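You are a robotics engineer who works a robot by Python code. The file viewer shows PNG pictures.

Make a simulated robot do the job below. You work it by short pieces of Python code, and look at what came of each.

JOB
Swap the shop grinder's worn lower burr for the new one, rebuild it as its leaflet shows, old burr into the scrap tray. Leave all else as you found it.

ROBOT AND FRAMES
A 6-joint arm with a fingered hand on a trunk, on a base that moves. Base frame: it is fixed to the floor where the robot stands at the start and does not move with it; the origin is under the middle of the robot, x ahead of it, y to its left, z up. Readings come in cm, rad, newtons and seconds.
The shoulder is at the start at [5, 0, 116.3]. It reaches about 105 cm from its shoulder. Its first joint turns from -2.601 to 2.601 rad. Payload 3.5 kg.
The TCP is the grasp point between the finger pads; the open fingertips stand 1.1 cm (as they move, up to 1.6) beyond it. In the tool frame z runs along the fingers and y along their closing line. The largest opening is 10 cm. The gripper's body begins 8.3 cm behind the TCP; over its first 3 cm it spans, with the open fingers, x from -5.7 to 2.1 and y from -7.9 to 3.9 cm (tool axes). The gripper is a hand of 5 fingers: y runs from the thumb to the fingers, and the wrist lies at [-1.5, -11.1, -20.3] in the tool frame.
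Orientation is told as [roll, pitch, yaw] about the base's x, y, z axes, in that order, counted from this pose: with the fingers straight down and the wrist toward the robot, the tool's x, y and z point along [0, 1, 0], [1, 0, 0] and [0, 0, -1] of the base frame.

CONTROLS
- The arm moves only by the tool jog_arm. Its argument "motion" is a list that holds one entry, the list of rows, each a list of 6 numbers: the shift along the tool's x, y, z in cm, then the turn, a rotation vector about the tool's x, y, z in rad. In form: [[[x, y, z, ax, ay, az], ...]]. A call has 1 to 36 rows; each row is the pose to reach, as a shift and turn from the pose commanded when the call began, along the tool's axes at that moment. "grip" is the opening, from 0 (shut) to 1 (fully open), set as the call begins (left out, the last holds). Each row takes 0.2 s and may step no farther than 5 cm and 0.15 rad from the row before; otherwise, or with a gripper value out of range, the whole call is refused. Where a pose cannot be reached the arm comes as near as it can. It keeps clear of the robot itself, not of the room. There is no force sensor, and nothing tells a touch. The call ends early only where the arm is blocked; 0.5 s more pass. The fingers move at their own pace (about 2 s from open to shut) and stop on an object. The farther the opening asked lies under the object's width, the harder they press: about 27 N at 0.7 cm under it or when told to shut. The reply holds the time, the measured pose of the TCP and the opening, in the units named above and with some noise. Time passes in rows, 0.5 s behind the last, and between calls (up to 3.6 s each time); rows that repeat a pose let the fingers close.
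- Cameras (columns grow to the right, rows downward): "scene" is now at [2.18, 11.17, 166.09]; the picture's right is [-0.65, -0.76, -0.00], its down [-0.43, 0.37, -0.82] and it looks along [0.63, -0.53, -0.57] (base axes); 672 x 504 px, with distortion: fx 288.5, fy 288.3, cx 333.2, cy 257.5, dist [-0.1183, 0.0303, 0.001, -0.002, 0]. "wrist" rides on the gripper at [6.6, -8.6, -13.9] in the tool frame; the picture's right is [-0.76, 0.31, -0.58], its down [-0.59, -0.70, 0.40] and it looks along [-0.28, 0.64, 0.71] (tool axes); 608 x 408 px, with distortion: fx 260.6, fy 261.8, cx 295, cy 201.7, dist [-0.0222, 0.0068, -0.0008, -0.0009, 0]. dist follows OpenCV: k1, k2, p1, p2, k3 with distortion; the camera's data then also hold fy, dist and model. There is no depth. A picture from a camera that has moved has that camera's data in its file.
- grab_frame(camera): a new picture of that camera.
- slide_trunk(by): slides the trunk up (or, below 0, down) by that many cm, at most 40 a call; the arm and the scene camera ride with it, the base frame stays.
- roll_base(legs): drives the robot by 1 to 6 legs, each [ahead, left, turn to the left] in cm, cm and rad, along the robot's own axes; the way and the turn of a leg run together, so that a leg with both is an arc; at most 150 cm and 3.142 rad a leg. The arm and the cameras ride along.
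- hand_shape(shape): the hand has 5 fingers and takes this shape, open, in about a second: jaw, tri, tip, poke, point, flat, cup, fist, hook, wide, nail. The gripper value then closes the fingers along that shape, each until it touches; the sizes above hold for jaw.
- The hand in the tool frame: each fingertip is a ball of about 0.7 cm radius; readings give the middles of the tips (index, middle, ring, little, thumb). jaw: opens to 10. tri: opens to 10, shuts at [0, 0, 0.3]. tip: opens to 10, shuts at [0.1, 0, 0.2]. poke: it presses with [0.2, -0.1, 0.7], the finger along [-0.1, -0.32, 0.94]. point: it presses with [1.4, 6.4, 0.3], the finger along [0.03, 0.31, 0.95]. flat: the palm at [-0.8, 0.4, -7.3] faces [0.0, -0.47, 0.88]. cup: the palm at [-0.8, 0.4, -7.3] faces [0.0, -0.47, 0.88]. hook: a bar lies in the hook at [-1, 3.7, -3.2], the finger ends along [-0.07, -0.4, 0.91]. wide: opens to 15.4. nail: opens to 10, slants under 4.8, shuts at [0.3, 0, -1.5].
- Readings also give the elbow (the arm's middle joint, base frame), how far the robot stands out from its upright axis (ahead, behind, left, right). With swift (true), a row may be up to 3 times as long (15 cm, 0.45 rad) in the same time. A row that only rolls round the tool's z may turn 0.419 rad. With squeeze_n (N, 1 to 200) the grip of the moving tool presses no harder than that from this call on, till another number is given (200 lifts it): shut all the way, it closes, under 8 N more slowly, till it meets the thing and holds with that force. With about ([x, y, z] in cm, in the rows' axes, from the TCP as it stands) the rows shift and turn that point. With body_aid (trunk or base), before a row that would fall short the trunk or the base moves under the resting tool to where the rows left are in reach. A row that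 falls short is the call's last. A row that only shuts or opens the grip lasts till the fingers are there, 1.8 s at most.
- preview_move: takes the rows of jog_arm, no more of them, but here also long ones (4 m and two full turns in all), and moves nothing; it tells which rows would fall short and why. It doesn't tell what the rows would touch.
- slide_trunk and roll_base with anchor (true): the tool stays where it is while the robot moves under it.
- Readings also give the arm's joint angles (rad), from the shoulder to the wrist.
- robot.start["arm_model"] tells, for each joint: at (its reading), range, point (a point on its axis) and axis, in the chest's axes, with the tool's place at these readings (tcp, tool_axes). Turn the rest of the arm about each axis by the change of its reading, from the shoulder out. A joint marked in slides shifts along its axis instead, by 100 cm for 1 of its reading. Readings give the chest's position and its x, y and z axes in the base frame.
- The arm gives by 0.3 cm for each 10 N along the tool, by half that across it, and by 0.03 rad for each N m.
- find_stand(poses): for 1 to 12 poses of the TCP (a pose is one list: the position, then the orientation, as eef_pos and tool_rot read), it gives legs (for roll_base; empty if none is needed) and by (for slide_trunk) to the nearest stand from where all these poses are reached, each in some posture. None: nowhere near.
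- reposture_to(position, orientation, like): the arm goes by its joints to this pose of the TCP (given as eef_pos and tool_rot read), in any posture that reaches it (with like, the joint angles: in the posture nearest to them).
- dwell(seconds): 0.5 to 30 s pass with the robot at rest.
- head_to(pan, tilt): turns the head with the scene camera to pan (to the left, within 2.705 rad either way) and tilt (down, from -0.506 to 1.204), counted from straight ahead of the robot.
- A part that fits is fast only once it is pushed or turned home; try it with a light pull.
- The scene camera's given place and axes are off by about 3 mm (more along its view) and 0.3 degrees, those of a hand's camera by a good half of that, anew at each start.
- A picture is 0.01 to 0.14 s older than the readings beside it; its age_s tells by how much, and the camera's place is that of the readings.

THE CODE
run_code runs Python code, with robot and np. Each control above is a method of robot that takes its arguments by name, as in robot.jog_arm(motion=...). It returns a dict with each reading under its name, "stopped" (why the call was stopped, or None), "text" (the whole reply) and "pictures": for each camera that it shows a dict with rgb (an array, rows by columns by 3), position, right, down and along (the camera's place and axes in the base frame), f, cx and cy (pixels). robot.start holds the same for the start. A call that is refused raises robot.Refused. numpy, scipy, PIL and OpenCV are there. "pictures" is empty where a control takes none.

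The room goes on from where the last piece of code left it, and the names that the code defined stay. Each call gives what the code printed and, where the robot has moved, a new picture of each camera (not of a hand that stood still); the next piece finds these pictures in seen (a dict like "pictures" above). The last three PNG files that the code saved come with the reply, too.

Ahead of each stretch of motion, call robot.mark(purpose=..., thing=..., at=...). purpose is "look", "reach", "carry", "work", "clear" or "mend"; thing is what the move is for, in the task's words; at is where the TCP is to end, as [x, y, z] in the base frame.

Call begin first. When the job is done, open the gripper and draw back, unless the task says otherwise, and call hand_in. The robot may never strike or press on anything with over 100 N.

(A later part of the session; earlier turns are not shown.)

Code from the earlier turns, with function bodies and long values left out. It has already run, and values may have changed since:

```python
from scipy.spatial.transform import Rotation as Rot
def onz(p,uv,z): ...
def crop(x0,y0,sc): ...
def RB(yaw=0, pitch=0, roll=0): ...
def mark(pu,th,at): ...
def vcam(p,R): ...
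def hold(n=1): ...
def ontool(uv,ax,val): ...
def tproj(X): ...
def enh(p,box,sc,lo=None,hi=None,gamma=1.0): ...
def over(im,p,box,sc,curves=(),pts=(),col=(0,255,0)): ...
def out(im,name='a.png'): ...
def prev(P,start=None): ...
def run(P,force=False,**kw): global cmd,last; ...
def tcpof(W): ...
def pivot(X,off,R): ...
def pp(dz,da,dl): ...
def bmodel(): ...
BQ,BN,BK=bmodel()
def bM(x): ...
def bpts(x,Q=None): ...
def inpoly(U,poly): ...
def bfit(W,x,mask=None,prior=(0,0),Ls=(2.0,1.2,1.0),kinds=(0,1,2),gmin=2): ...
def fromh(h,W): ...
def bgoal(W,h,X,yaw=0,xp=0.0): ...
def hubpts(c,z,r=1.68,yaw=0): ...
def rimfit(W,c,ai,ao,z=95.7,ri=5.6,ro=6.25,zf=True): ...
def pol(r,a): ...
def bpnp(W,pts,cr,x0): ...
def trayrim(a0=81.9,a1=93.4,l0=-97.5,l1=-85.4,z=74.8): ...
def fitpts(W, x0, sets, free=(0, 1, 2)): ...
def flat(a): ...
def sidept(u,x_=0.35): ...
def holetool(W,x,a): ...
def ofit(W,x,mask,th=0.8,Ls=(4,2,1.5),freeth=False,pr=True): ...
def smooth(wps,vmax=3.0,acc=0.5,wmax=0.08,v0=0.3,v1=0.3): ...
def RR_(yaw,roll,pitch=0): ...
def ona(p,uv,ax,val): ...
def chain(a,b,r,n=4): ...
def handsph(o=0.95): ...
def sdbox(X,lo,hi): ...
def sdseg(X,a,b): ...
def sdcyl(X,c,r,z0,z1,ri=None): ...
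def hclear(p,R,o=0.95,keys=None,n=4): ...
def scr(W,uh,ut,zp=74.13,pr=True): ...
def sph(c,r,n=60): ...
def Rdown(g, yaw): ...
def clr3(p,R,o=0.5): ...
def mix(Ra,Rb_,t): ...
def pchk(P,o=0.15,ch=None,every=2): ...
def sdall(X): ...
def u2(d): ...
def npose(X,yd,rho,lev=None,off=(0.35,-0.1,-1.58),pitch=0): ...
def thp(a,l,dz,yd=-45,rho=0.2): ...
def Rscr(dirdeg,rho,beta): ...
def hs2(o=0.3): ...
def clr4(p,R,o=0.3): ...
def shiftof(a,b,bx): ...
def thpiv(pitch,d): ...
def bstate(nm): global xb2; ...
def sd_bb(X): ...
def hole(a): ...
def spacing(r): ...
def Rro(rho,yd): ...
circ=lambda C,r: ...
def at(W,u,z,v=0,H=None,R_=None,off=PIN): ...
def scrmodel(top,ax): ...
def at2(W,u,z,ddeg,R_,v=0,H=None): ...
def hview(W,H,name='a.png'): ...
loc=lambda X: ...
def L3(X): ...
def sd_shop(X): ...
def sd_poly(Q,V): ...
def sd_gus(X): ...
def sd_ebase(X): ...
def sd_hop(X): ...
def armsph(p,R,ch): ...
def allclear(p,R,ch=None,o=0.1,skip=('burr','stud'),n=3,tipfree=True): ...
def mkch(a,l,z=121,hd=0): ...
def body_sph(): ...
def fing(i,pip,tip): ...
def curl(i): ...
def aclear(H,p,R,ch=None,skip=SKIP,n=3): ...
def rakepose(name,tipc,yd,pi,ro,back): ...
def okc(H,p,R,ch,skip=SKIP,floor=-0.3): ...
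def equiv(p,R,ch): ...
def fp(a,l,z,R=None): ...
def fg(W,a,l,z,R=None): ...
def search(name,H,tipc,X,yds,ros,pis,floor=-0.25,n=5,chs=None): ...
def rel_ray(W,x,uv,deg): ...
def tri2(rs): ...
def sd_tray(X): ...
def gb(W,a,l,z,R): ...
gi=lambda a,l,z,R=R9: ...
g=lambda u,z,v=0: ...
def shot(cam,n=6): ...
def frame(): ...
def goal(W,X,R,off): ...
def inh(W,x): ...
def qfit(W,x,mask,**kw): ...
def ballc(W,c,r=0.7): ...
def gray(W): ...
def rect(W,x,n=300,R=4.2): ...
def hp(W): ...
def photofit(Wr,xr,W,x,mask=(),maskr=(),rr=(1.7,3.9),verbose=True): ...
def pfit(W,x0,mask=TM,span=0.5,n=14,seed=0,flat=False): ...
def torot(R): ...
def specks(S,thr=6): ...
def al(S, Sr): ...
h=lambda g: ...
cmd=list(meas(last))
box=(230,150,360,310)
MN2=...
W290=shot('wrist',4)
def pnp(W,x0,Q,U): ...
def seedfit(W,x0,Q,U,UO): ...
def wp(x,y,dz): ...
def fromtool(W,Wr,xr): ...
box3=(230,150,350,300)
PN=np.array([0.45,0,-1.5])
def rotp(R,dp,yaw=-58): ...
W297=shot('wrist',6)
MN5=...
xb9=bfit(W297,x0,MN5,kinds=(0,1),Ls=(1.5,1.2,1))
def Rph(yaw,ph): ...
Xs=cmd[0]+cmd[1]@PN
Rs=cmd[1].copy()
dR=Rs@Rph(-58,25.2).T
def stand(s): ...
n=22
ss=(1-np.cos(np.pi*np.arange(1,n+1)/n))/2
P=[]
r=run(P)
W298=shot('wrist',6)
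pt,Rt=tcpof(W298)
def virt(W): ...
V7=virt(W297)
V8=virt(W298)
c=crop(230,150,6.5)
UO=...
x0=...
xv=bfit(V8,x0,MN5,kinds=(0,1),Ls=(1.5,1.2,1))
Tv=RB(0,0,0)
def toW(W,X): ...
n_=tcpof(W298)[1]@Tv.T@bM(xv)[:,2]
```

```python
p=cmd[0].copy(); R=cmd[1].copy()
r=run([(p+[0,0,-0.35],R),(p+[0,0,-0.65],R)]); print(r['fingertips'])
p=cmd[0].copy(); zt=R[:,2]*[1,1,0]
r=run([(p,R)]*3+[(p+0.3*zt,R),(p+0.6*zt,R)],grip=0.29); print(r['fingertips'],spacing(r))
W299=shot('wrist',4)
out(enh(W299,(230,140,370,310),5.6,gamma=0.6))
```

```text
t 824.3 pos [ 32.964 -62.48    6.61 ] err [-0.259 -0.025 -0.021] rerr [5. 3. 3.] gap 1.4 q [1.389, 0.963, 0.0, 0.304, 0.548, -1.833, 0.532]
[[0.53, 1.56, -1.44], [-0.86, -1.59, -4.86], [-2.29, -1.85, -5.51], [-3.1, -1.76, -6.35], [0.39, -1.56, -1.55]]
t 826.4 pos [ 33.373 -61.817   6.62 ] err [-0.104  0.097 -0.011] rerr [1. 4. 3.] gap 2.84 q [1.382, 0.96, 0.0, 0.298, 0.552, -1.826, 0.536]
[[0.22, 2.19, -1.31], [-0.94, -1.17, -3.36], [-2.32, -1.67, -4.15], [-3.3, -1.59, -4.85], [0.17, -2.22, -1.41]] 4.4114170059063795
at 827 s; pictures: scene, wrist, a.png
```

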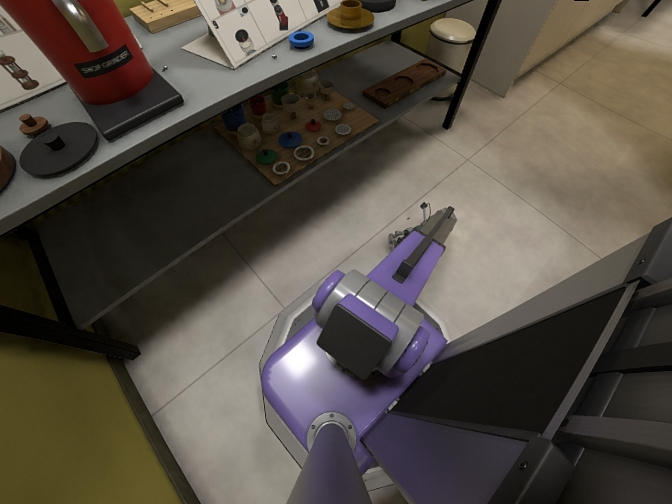

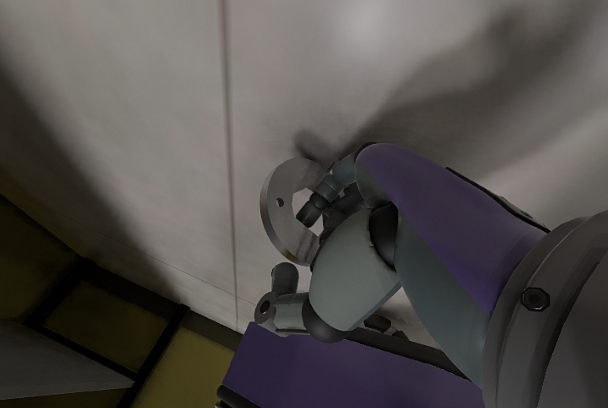

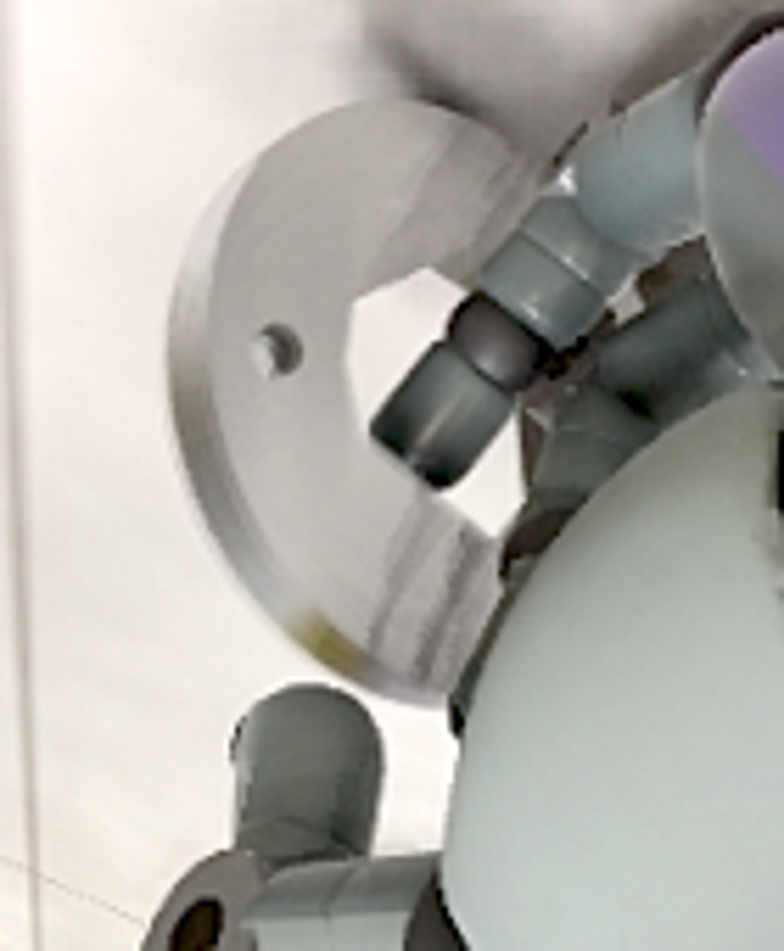

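```python
c=crop(230,140,5.6); V9=virt(W299)
UO=[np.array(c(*u)) for u in [(395,98),(300,125),(235,210),(208,330),(235,480),(300,590),(380,665),(440,690),(490,125)]]
x0=seedfit(V9,xv+[0,0,0.6,0,0,0],[pol(2.81,120),pol(1.8,26.4),pol(1.8,93.6),pol(1.8,146.4)],[c(277,350),c(428,268),c(353,298),c(358,432)],UO)
print(inh(V9,x0))
for rr in (1.5,3.75): print(rr,bpts(x0,np.array([pol(rr,180)]))[0]@Tv)
print('low',toW(W299,bpts(x0))[:,2].min())
bx=(230,140,370,310)
out(over(enh(W299,bx,5.6,gamma=0.6),V9,np.array(bx),5.6,curves=[bpts(x0)]))
```

```text
seed rms 1.27
(array([ 0.23,  3.09, -1.04]), array([-0.214, -0.086, -0.973]))
1.5 [ 0.159  1.597 -0.891]
3.75 [ 0.053 -0.639 -0.669]
low -0.2535156371699525
at 827 s; pictures: a.png
```

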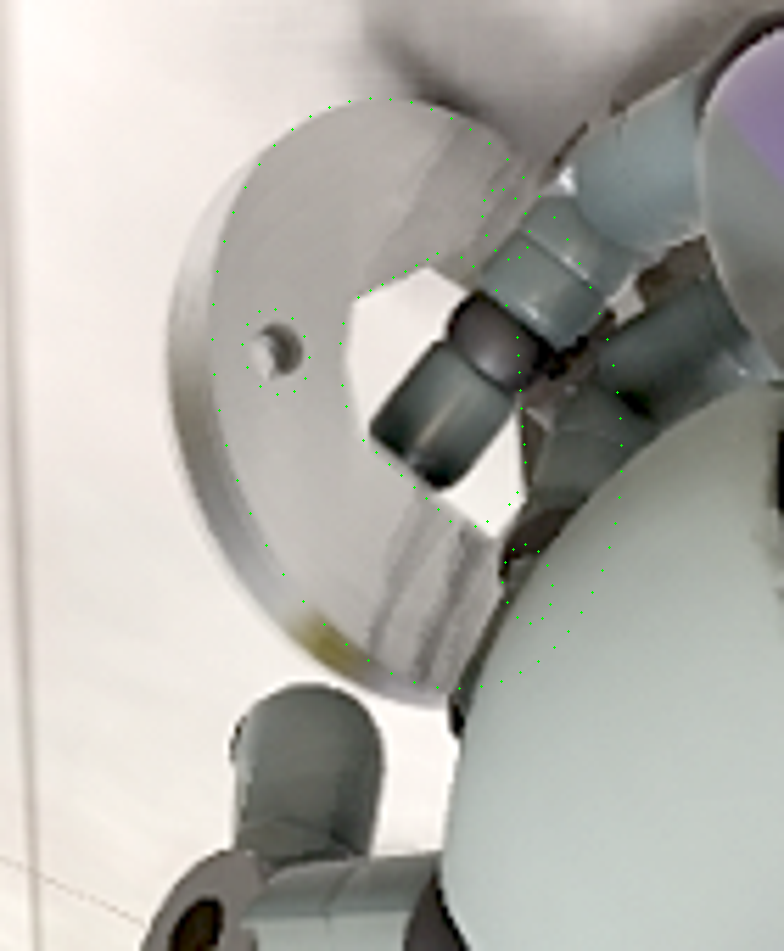

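```python
W299=shot('wrist',20); V9=virt(W299)
MN6=[np.array([c(440,720),c(490,560),c(510,500),c(515,380),c(1000,100),c(1000,1100),c(450,1100)]),np.array([c(360,430),c(435,500),c(520,420),c(700,150),c(600,80),c(520,140),c(440,300)])]
for dz in (0,0.4,0.8):
    xs=x0+np.r_[-0.6*dz,0.45*dz,dz,0,0,0]
    xv=bfit(V9,xs,MN6,kinds=(0,1),Ls=(2,1.5,1.2,1),gmin=1); print(inh(V9,xv),'low',toW(W299,bpts(xv))[:,2].min())
n_=tcpof(W299)[1]@Tv.T@bM(xv)[:,2]; print('normal',n_,np.degrees(np.arccos(n_[2])))
bx=(245,145,345,280)
im=enh(W299,bx,7,gamma=1.0)
out(np.hstack([im,over(im,V9,np.array(bx),7,curves=[bpts(xv),bpts(xv,BQ[BK==0]+[0,0,-0.62])])]))
S212=shot('scene',12); out(enh(S212,(375,215,425,265),16),'b.png')
```

```text
bfit [2.779 0.228 1.587] tilt [ 5.6 -5.2] yaw 0.4 n 46 rms 0.21
(array([ 0.23,  2.78, -1.59]), array([-0.097, -0.09 , -0.991])) low 0.0015687435149898121
bfit [2.78  0.227 1.591] tilt [ 5.6 -5.3] yaw 0.5 n 46 rms 0.2
(array([ 0.23,  2.78, -1.59]), array([-0.097, -0.092, -0.991])) low 4.275550132426531e-05
bfit [2.73  0.431 1.754] tilt [10.5 -6.9] yaw 4.7 n 40 rms 0.4
(array([ 0.43,  2.73, -1.75]), array([-0.182, -0.12 , -0.976])) low 0.03818249723729927
normal [-0.579 -0.814  0.033] 88.10232141132937
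at 827 s; pictures: a.png, b.png
```

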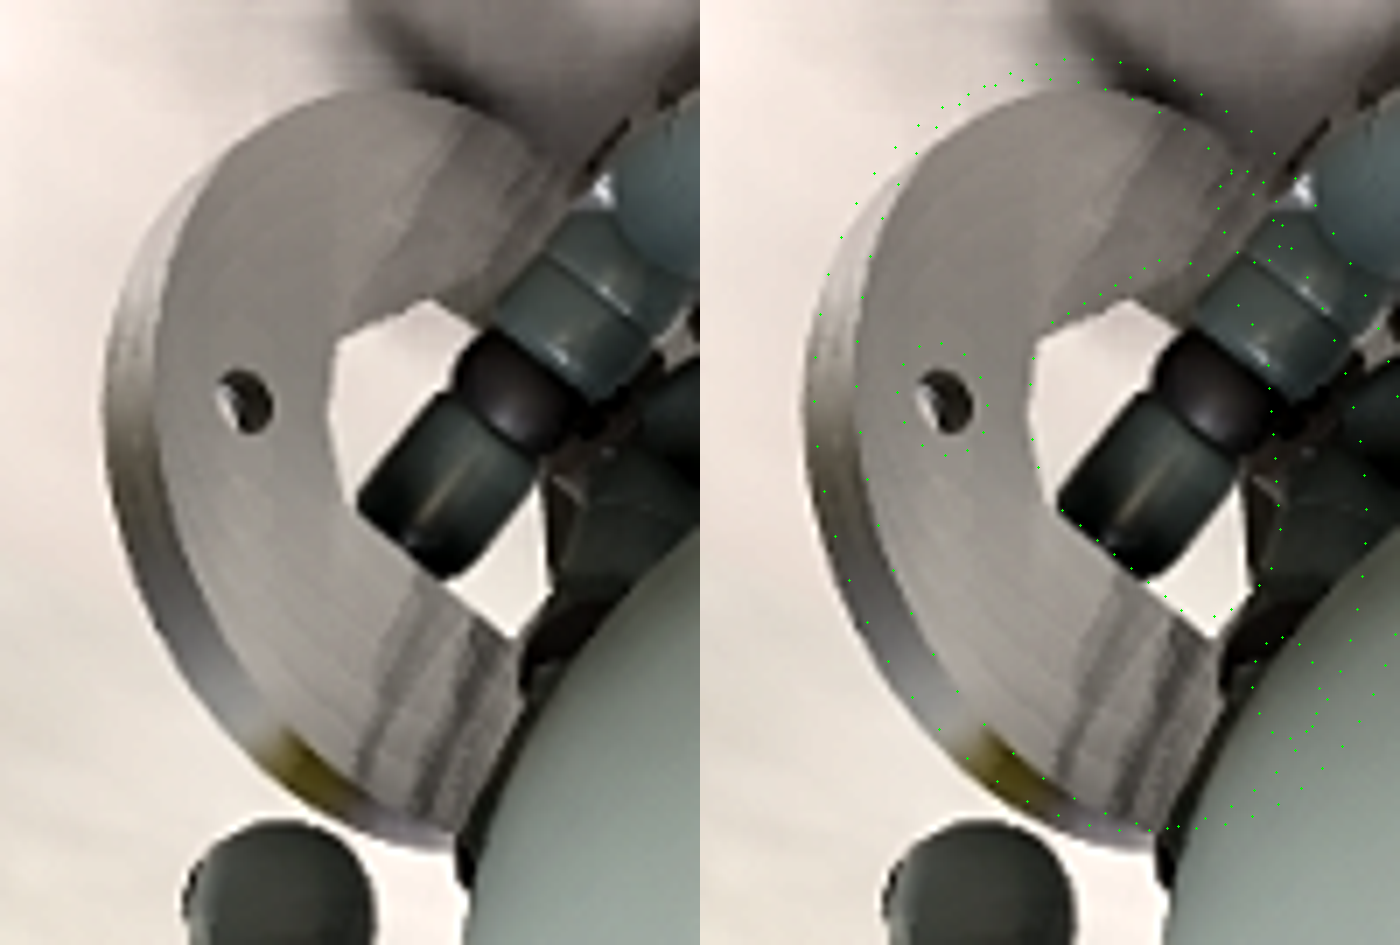

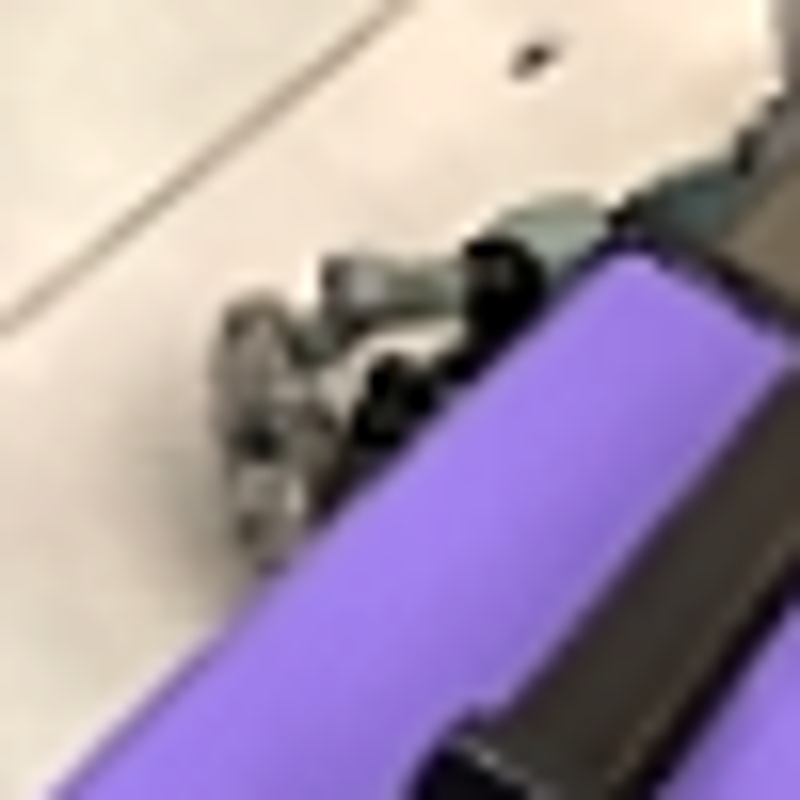

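```python
c=crop(245,145,7)
for nm,uv in [('DIP',(515,390)),('mid1',(560,325)),('mid2',(600,262)),('PIP',(680,180)),('ball',(420,515))]:
    print(nm,[ontool(c(*uv),0,x).round(2) for x in (0.2,0.45,0.7)])
print(tproj(np.array([0.22,2.19,-1.31])), c(420,515))
xv=bfit(V9,x0,MN6,kinds=(0,1),Ls=(2,1.5,1.2,1),gmin=1)
print((bpts(xv,BQ[BK==1])@Tv).round(2)[::3])
```

```text
DIP [array([ 0.2 ,  3.42, -1.89]), array([ 0.45,  2.94, -2.36]), array([ 0.7 ,  2.45, -2.83])]
mid1 [array([ 0.2 ,  4.1 , -2.33]), array([ 0.45,  3.58, -2.78]), array([ 0.7 ,  3.07, -3.23])]
mid2 [array([ 0.2 ,  4.81, -2.69]), array([ 0.45,  4.27, -3.13]), array([ 0.7 ,  3.73, -3.57])]
PIP [array([ 0.2 ,  5.36, -3.68]), array([ 0.45,  4.8 , -4.08]), array([ 0.7 ,  4.24, -4.49])]
ball [array([ 0.2 ,  2.23, -0.89]), array([ 0.45,  1.79, -1.4 ]), array([ 0.7 ,  1.36, -1.91])]
[307.869 216.156] (304.5, 218.07142857142856)
bfit [2.779 0.228 1.587] tilt [ 5.6 -5.2] yaw 0.4 n 46 rms 0.21
[[-0.27  4.53 -1.7 ]
 [ 0.74  4.52 -1.8 ]
 [ 1.35  3.83 -1.79]
 [ 1.71  3.2  -1.77]
 [ 1.99  2.32 -1.72]
 [ 1.48  1.46 -1.59]
 [ 0.59  1.28 -1.49]
 [-0.14  1.28 -1.42]
 [-1.04  1.49 -1.35]
 [-1.54  2.36 -1.38]
 [-1.25  3.23 -1.48]
 [-0.88  3.86 -1.58]]
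at 827 s; pictures: none, as the robot has not moved
```

```python
IB=np.array([0.22,2.19,-1.31]); R=cmd[1].copy(); Xi=cmd[0]+R@IB
ad=-u2(-115)
def rp(dp): return Rot.from_rotvec(dp*u2(-115+90)).as_matrix()@R
P=[pivot(Xi+ad*0.75*max(0,s-0.15)/0.85,IB,rp(-np.radians(11)*min(1,s*1.2))) for s in (0.15,0.35,0.55,0.75,0.9,1.0)]
r=run(P)
W300=shot('wrist',10); V10=virt(W300)
xw=fromtool(W299,V9,xv)
pt0,Rt0=tcpof(W299); pt1,Rt1=tcpof(W300)
Xc=Rt1.T@(toW(W299,xv[:3])[0]-pt1); print('pred',Xc)
xv2=bfit(V10,np.r_[Tv@Xc,xv[3],xv[4]+0.19,0],MN6,kinds=(0,1),Ls=(4,3,2,1.5,1.2,1),gmin=1); print(inh(V10,xv2),'low',toW(W300,bpts(xv2))[:,2].min())
for rr in (1.5,3.75): print(rr,bpts(xv2,np.array([pol(rr,180)]))[0]@Tv)
im=enh(W300,bx,7,gamma=1.0)
out(np.hstack([im,over(im,V10,np.array(bx),7,curves=[bpts(xv2)])]))
```

```text
t 828.3 pos [ 33.946 -60.865   6.33 ] err [-0.024 -0.009 -0.046] rerr [-1. -1.  3.] gap 2.84 q [1.349, 0.977, 0.0, 0.257, 0.478, -1.66, 0.546]
pred [ 0.232  2.688 -2.315]
bfit [1.419 0.619 3.5  ] tilt [ 2.2 11.5] yaw -5.2 n 20 rms 0.44
(array([ 0.62,  1.42, -3.5 ]), array([-0.038,  0.199, -0.979])) low 1.404703076601674
1.5 [ 0.749 -0.044 -3.803]
3.75 [ 0.943 -2.239 -4.257]
at 829 s; pictures: scene, wrist, a.png
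```

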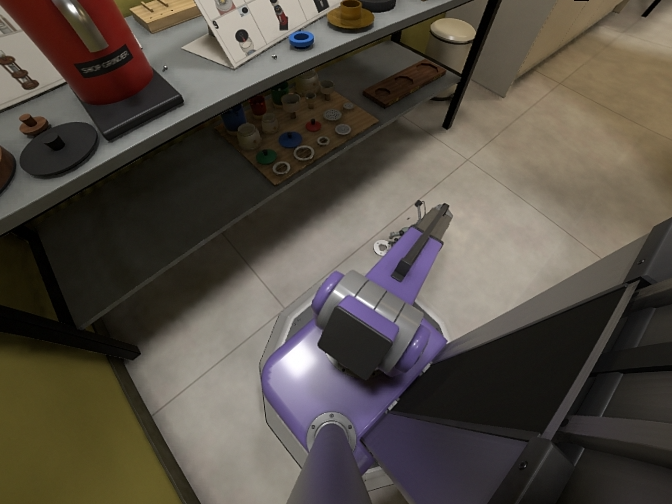

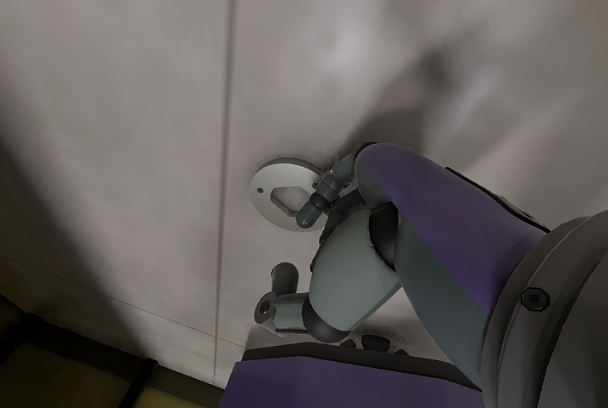

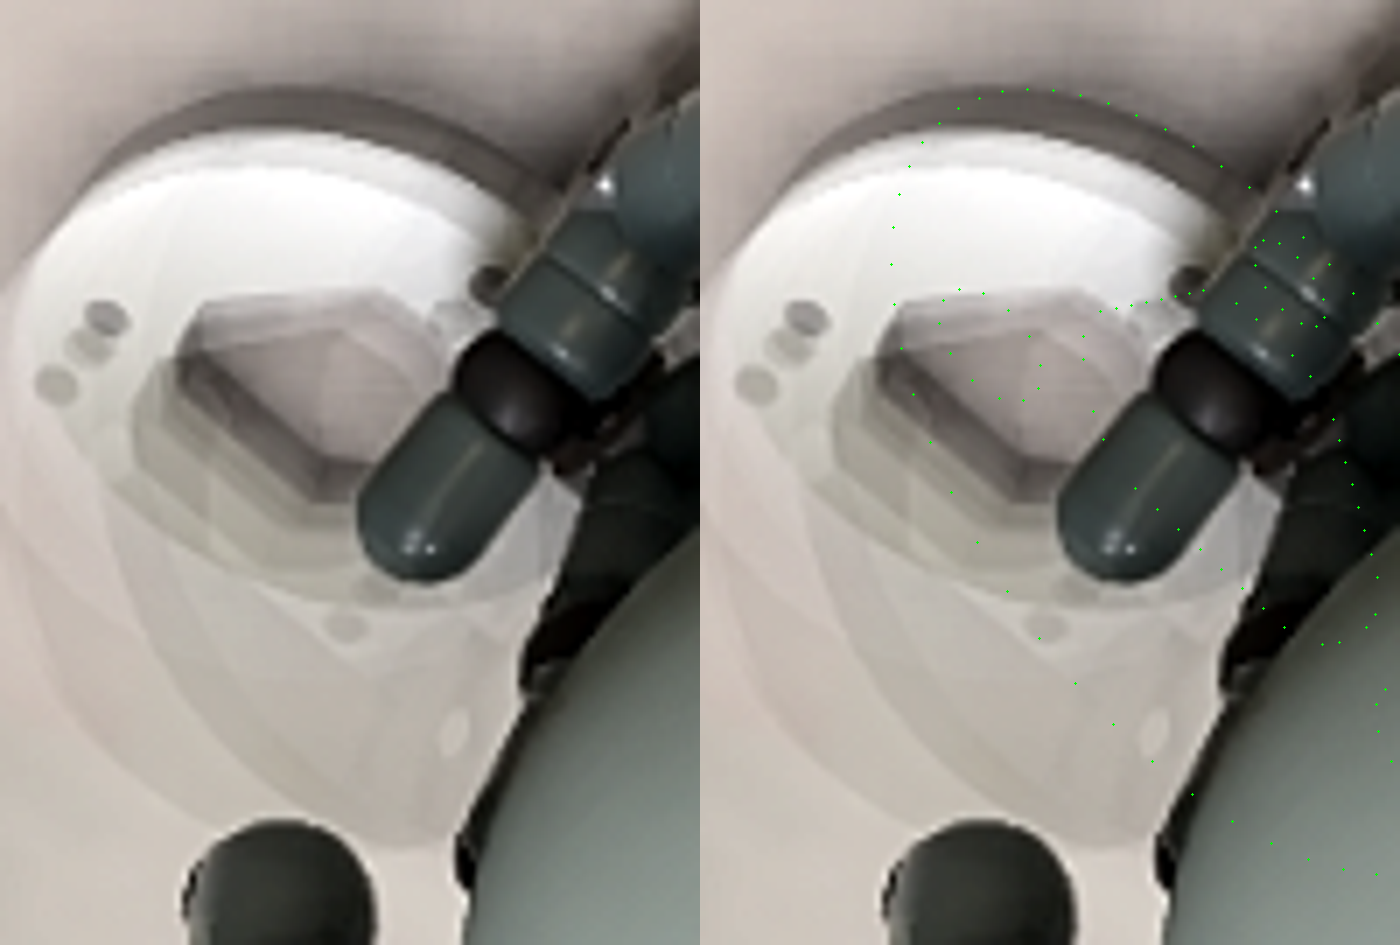

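```python
W301=shot('wrist',10)
bx=(240,145,345,245); c=crop(240,145,9)
out(enh(W301,bx,9,gamma=1.0))
```

```text
at 829 s; pictures: a.png
```

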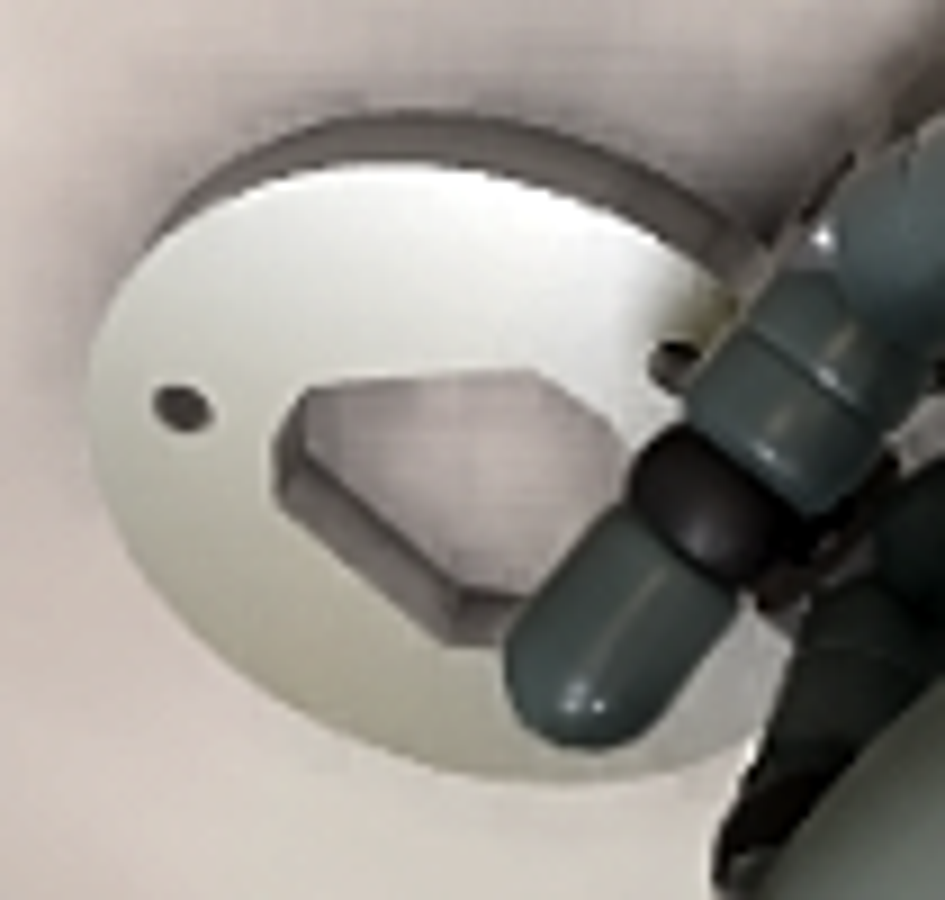

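```python
UO=[np.array(c(*u)) for u in [(400,162),(250,188),(130,275),(88,400),(130,560),(270,700),(450,770),(620,780),(730,750),(560,190),(690,270)]]
x0=seedfit(W301,np.r_[onz(W301,c(460,500),0.6),0,0,np.radians(-115)],[pol(2.81,120),pol(2.81,0)],[c(183,408),c(680,365)],UO)
MN7=[np.array([c(490,640),c(520,760),c(640,760),c(760,620),c(740,900),c(1000,900),c(1000,50),c(850,130),c(670,370),c(610,490)])]
xb=bfit(W301,x0*[1,1,1,0,0,1],MN7,kinds=(0,1),prior=(1000,0),Ls=(2,1.2,1),gmin=1)
out(over(enh(W301,bx,9),W301,np.array(bx),9,curves=[bpts(xb)]))
yb=np.degrees(xb[5]); Xw=xb[:3]+2.62*u2(yb+180); print(yb,Xw,tcpof(W301)[0],cmd[0])
```

```text
seed rms 0.34
bfit [ 34.976 -59.966   0.834] tilt [ 0. -0.] yaw -118.7 n 69 rms 0.28
-118.67017317519218 [ 36.233 -57.667   0.834] [ 33.869 -60.933   6.183] [ 33.97  -60.856   6.376]
at 829 s; pictures: a.png
```

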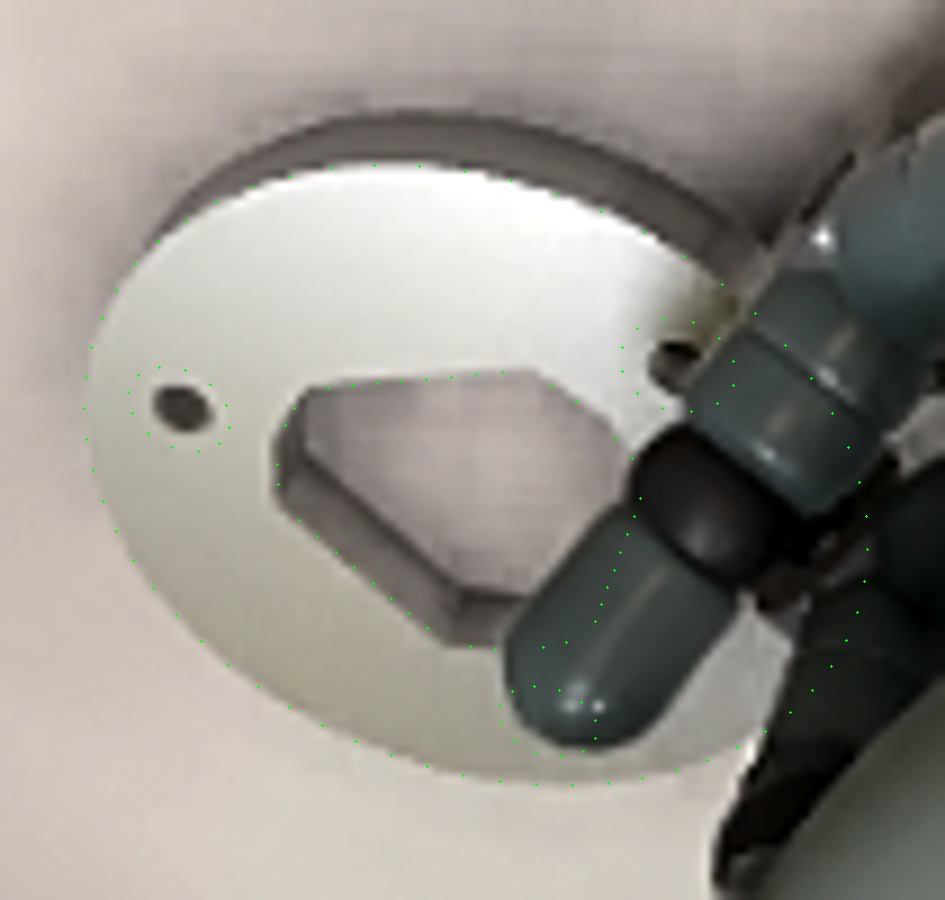

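```python
YB=yb
Xs=cmd[0]+cmd[1]@PN; Xe=np.r_[Xw[:2],2.4]
n=16; ss=(1-np.cos(np.pi*np.arange(1,n+1)/n))/2
PN2=np.array([0.25,0,-1.5])
P=[pivot(Xs+(Xe-Xs)*np.array([s,s,s**2])+[0,0,0.6*np.sin(np.pi*s)],PN*(1-s)+PN2*s,Rph(-115+(YB+115)*s,84*(1-s)-1.0*s)) for s in ss]
print(max(Rot.from_matrix(P[i+1][1]@P[i][1].T).magnitude() for i in range(n-1)))
mark('reach','new burr',np.r_[Xw[:2],-0.6])
r=run(P,grip=0.31); print(r['fingertips'])
W302=shot('wrist',8)
c=crop(230,150,6)
xb=bfit(W302,xb*[1,1,0.8,1,1,1],MN2,kinds=(0,1),prior=(1000,0),Ls=(4,3,2,1.2,1)); print(inh(W302,xb),tcpof(W302)[0])
out(over(enh(W302,box,6,gamma=0.7),W302,np.array(box),6,curves=[bpts(xb)]))
```

```text
0.14484575992240903
t 832.7 pos [ 36.079 -57.574   0.87 ] err [ 0.078 -0.003 -0.03 ] rerr [-1.  3.  1.] gap 3.03 q [0.777, 0.81, 0.0, 0.096, -0.911, -0.855, 1.948]
[[0.19, 2.29, -1.25], [-0.83, -1.18, -3.23], [-2.32, -1.67, -4.15], [-3.3, -1.59, -4.85], [0.26, -2.48, -1.52]]
bfit [ 35.03  -60.036   0.689] tilt [ 0. -0.] yaw -118.6 n 58 rms 0.33
(array([0.2 , 2.63, 0.32]), array([-0.002,  0.016, -1.   ])) [ 36.115 -57.625   0.97 ]
at 833 s; pictures: scene, wrist, a.png
```

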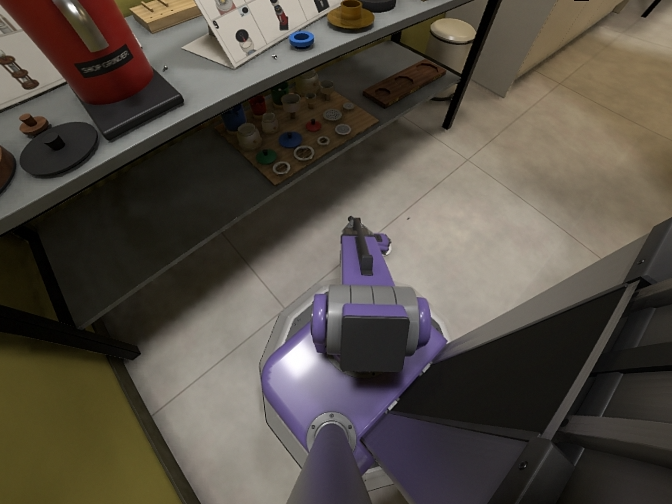

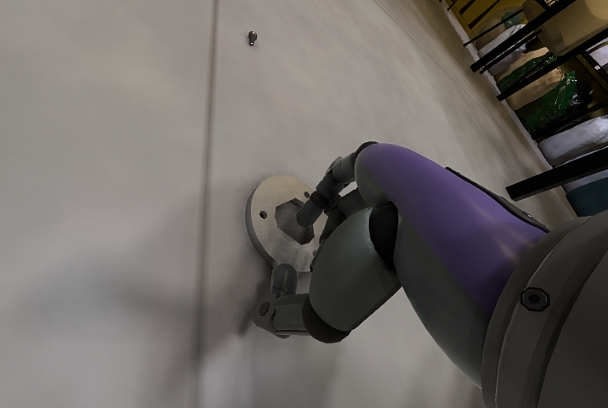

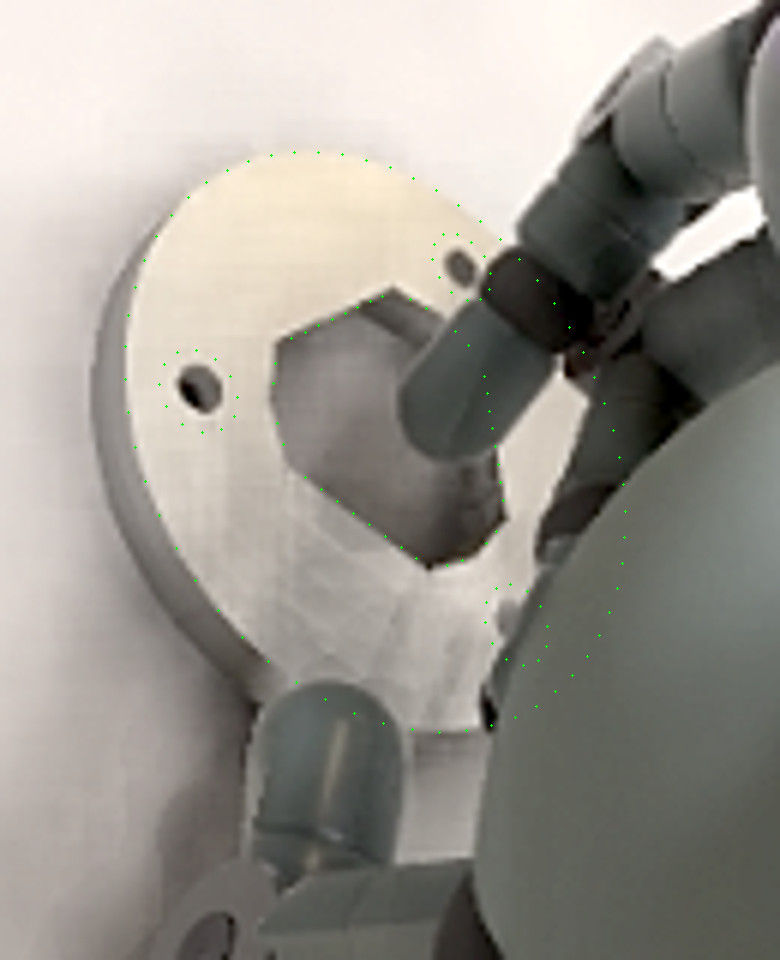

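```python
p=cmd[0].copy(); R=cmd[1].copy()
r=run([(np.r_[p[:2],z],R) for z in (0.3,-0.2,-0.5,-0.66)])
r=run(hold(7),grip=0,squeeze_n=15); print(r['fingertips'],spacing(r))
W303=shot('wrist',8)
xb=bfit(W303,xb,MN2,kinds=(0,1),Ls=(4,3,2,1.2,1)); print(inh(W303,xb),tcpof(W303)[0])
out(np.hstack([over(enh(W303,box,5.5,gamma=0.7),W303,np.array(box),5.5,curves=[bpts(xb)]),enh(W290,box,5.5,gamma=0.7)]))
```

```text
t 833.9 pos [ 36.158 -57.665  -0.6  ] err [ 0.157 -0.094  0.06 ] rerr [1. 3. 1.] gap 3.07 q [0.778, 0.792, 0.0, 0.105, -0.923, -0.843, 1.965]
t 836.5 pos [ 35.941 -57.531  -0.23 ] err [-0.06  0.04  0.43] rerr [-3.  0.  5.] gap 1.4 q [0.777, 0.792, 0.0, 0.103, -0.925, -0.845, 1.969]
[[0.38, 1.32, -1.62], [-0.78, -1.56, -4.71], [-2.35, -1.96, -5.4], [-3.21, -1.73, -6.24], [0.34, -1.67, -1.41]] 2.9976323990776454
bfit [ 35.053 -59.958   0.492] tilt [-0.9 -0.3] yaw -118.4 n 52 rms 0.27
(array([ 0.33,  2.73, -0.64]), array([-0.013,  0.005, -1.   ])) [ 36.061 -57.413  -0.195]
at 837 s; pictures: scene, wrist, a.png
```

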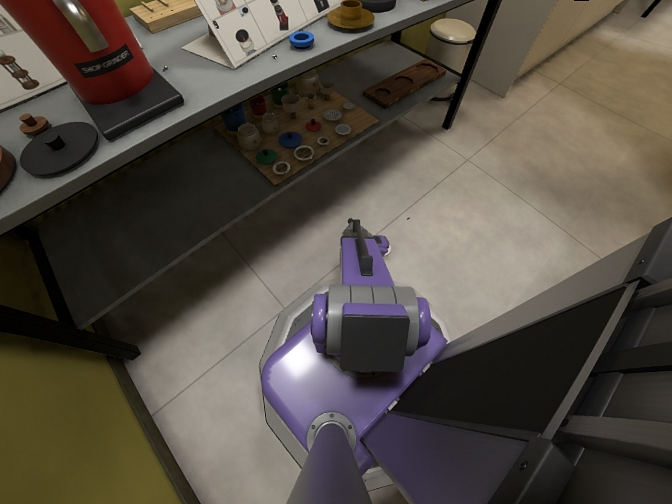

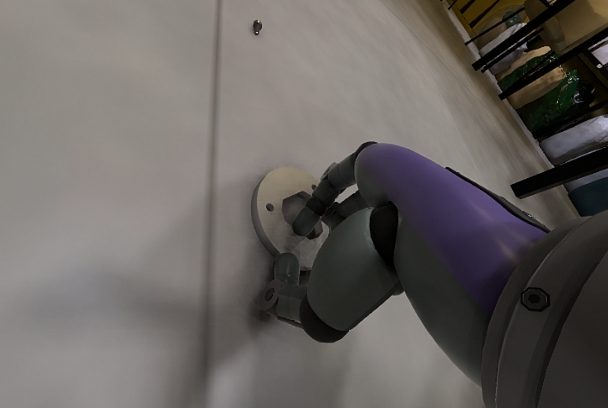

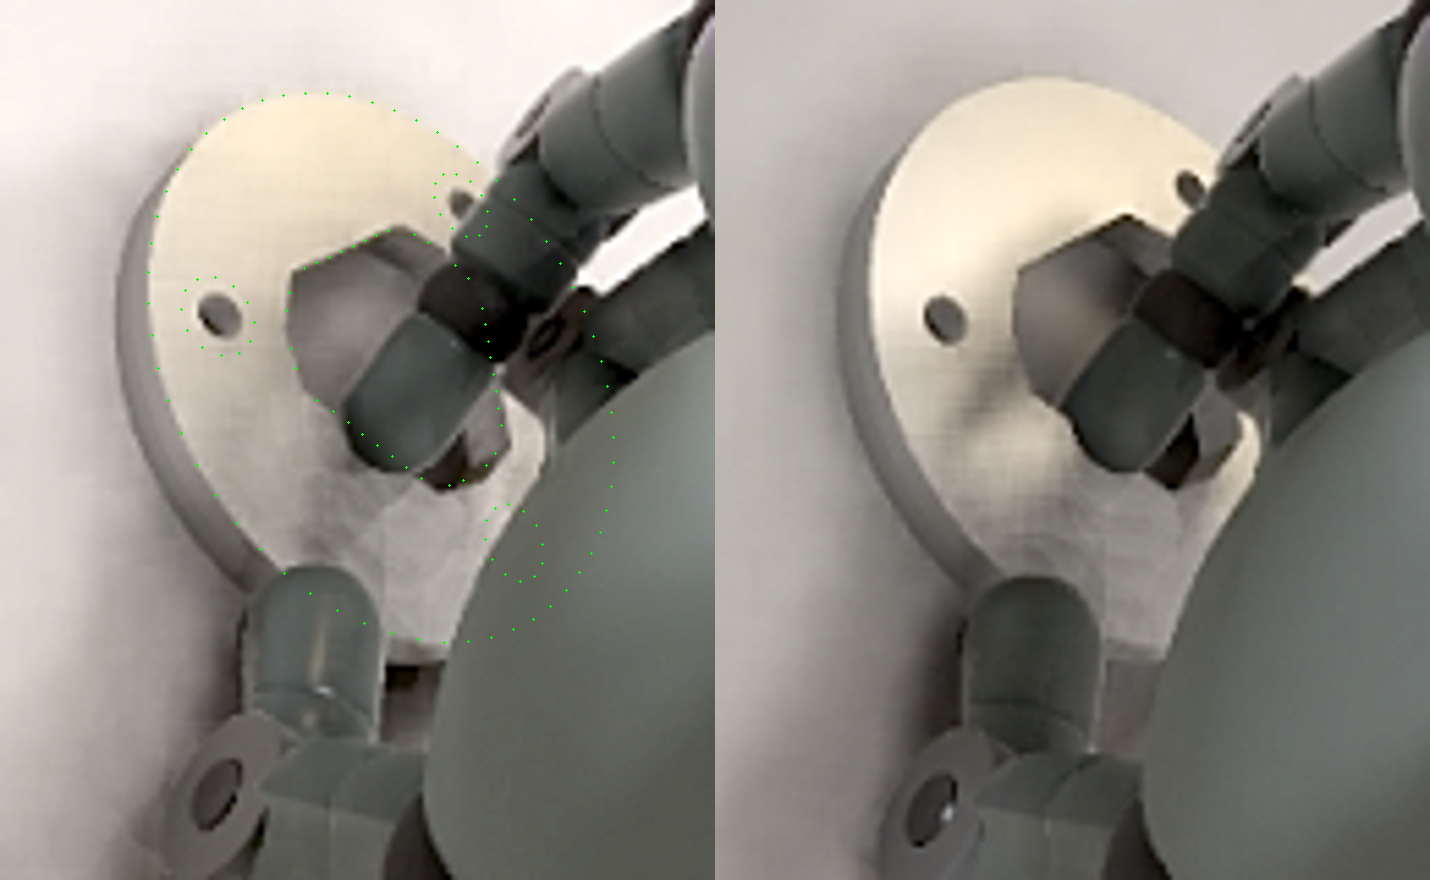

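```python
WT=np.array([0.33,0.12,-0.65]); uu=u2(YB); R00=cmd[1].copy()
Xw0=np.r_[(cmd[0]+R00@WT)[:2],0]
def page(th,dl,dz=0):
    t=np.radians(th); X=Xw0+uu*(6.37-6.37*np.cos(t)+0.62*np.sin(t))+[0,0,6.37*np.sin(t)+0.62*np.cos(t)-0.2+dz]
    return pivot(X,WT,Rot.from_rotvec(np.radians(th-dl)*u2(YB+90)).as_matrix()@R00)
n=22; ss=(1-np.cos(np.pi*np.arange(1,n+1)/n))/2
P=[page(86*s,min(7,0.5*86*s),-0.35*max(0,1-86*s/4)+0.1*s) for s in ss]
print(P[0][0],cmd[0],P[-1][0])
mark('mend','new burr',P[-1][0])
r=run(P); print(r['fingertips'],spacing(r))
W304=shot('wrist',8)
bx=(235,145,345,295)
out(enh(W304,bx,6.5,gamma=0.8))
```

```text
[ 36.    -57.573  -0.494] [ 36.001 -57.57   -0.66 ] [ 33.126 -62.828   6.28 ]
t 841.4 pos [ 33.26 -62.81   6.34] err [0.134 0.018 0.06 ] rerr [-1. -4.  4.] gap 1.28 q [1.368, 0.998, 0.0, 0.244, 0.45, -1.576, 0.586]
[[0.34, 1.45, -1.32], [-0.69, -1.53, -4.91], [-2.29, -1.96, -5.43], [-3.15, -1.7, -6.29], [0.24, -1.51, -1.56]] 2.9713969778540195
at 841 s; pictures: scene, wrist, a.png
```

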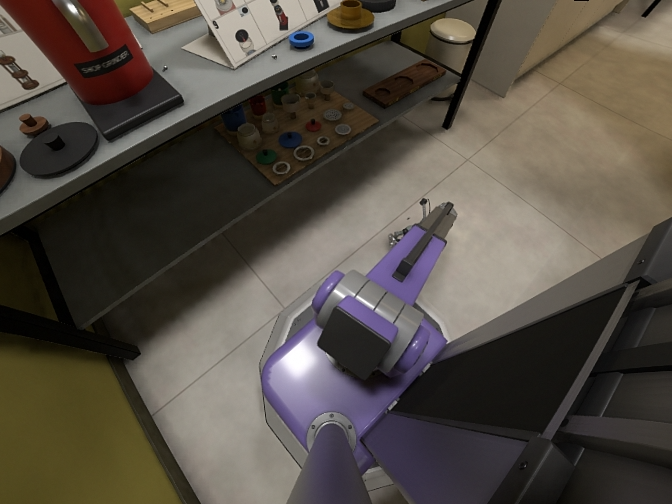

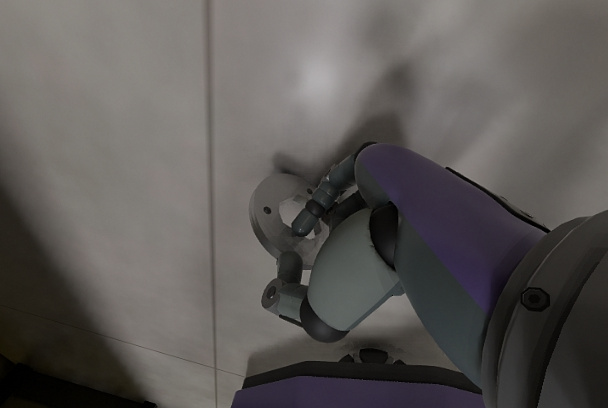

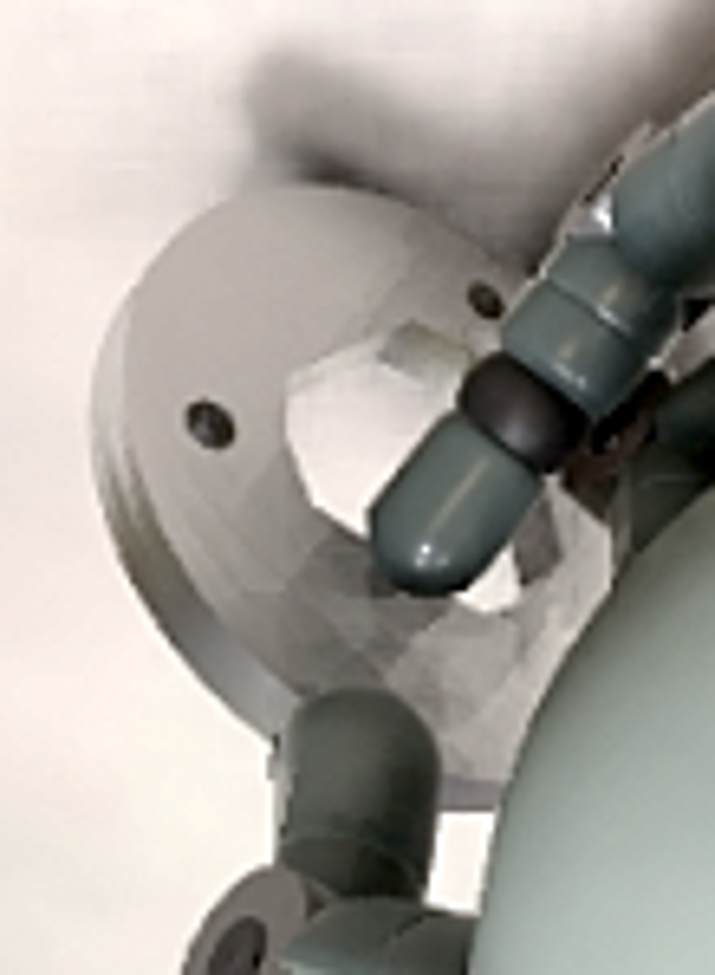

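```python
W304=shot('wrist',20); V=virt(W304); c=crop(235,145,6.5)
UO=[np.array(c(*u)) for u in [(300,184),(210,210),(145,285),(124,380),(150,510),(220,630),(290,690),(400,205),(490,250),(470,776)]]
x0=seedfit(V,np.r_[2.7,0.3,0.3,0,0.15,0],[pol(2.81,120),pol(2.81,0),pol(1.8,26.4),pol(1.8,93.6),pol(1.8,146.4)],[c(211,424),c(485,300),c(410,317),c(288,374),c(312,506)],UO)
MN8=[np.array([c(480,820),c(520,680),c(600,560),c(600,500),c(560,460),c(1000,100),c(1000,1100),c(450,1100)]),np.array([c(360,510),c(390,605),c(470,600),c(560,470),c(750,200),c(640,100),c(520,260),c(450,390)]),np.array([c(265,730),c(330,675),c(430,700),c(450,900),c(260,900)])]
def report(W,V,x):
    n_=tcpof(W)[1]@Tv.T@bM(x)[:,2]; print('inh',inh(V,x),'low',toW(W,bpts(x))[:,2].min().round(2),toW(W,bpts(x,BQ+[0,0,-0.62]))[:,2].min().round(2),'normal',n_,'theta',np.degrees(np.arccos(n_[2])).round(1),'centre',toW(W,x[:3])[0])
report(W304,V,x0)
xv=bfit(V,x0,MN8,kinds=(0,1),Ls=(1.5,1.2,1),gmin=1); report(W304,V,xv)
im=enh(W304,bx,6.3,gamma=0.9)
out(np.hstack([im,over(im,V,np.array(bx),6.3,curves=[bpts(xv),bpts(xv,BQ[BK==0]+[0,0,-0.62])])]))
print(tcpof(W304)[0])
```

```text
seed rms 0.52
inh (array([0.12, 3.17, 0.25]), array([ 0.083,  0.067, -0.994])) low -0.47 -0.55 normal [-0.398 -0.907  0.136] theta 82.2 centre [ 33.028 -63.461   3.243]
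bfit [2.872 0.247 0.114] tilt [-4.3  6.4] yaw 0.5 n 46 rms 0.3
inh (array([ 0.25,  2.87, -0.11]), array([ 0.074,  0.111, -0.991])) low -0.12 -0.17 normal [-0.408 -0.908  0.092] theta 84.7 centre [ 32.999 -63.779   3.612]
[ 33.099 -63.045   6.4  ]
at 841 s; pictures: a.png
```

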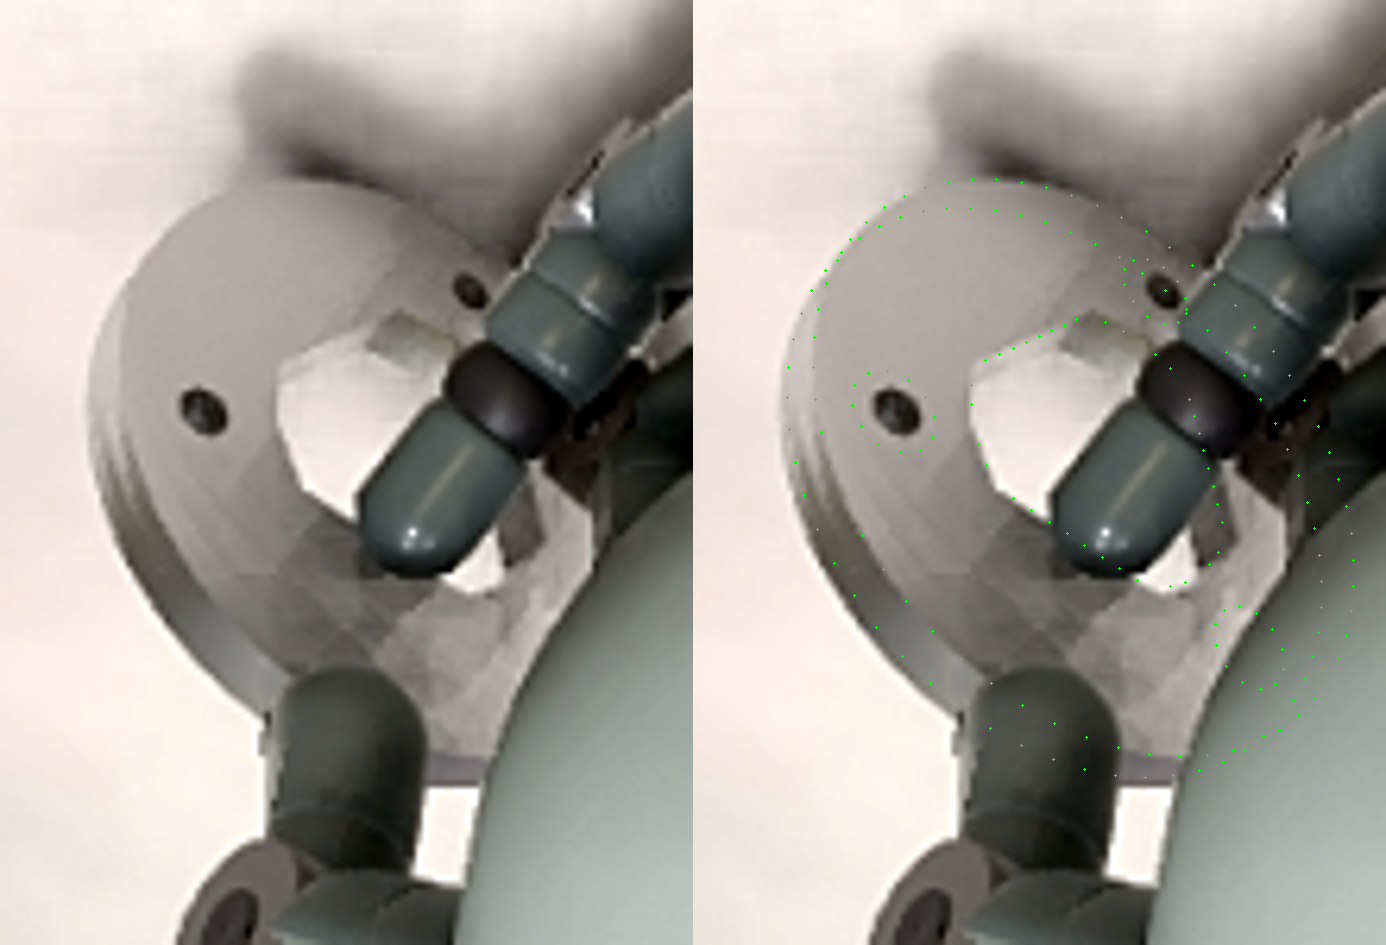

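```python
P=[page(t,7,0.1) for t in (87,88.7,90.5,91.6,92)]
r=run(P); print(r['fingertips'],spacing(r))
W305=shot('wrist',20); V=virt(W305)
xv=bfit(V,xv,MN8,kinds=(0,1),Ls=(2,1.5,1.2,1),gmin=1); report(W305,V,xv)
im=enh(W305,bx,6.3,gamma=0.9)
out(np.hstack([im,over(im,V,np.array(bx),6.3,curves=[bpts(xv)])]))
```

```text
t 842.6 pos [ 32.843 -63.444   6.43 ] err [ 0.038 -0.029  0.134] rerr [ 1. -4.  4.] gap 1.28 q [1.391, 0.99, 0.0, 0.269, 0.494, -1.665, 0.567]
[[0.37, 1.35, -1.46], [-0.69, -1.53, -4.91], [-2.29, -1.96, -5.43], [-3.15, -1.7, -6.29], [0.21, -1.56, -1.5]] 2.914669792618025
bfit [2.646 0.422 0.471] tilt [-7.8  6.1] yaw -1.8 n 53 rms 0.38
inh (array([ 0.42,  2.65, -0.47]), array([ 0.135,  0.106, -0.985])) low 0.03 0.03 normal [-0.355 -0.935 -0.009] theta 90.5 centre [ 32.683 -64.334   3.77 ]
at 843 s; pictures: scene, wrist, a.png
```

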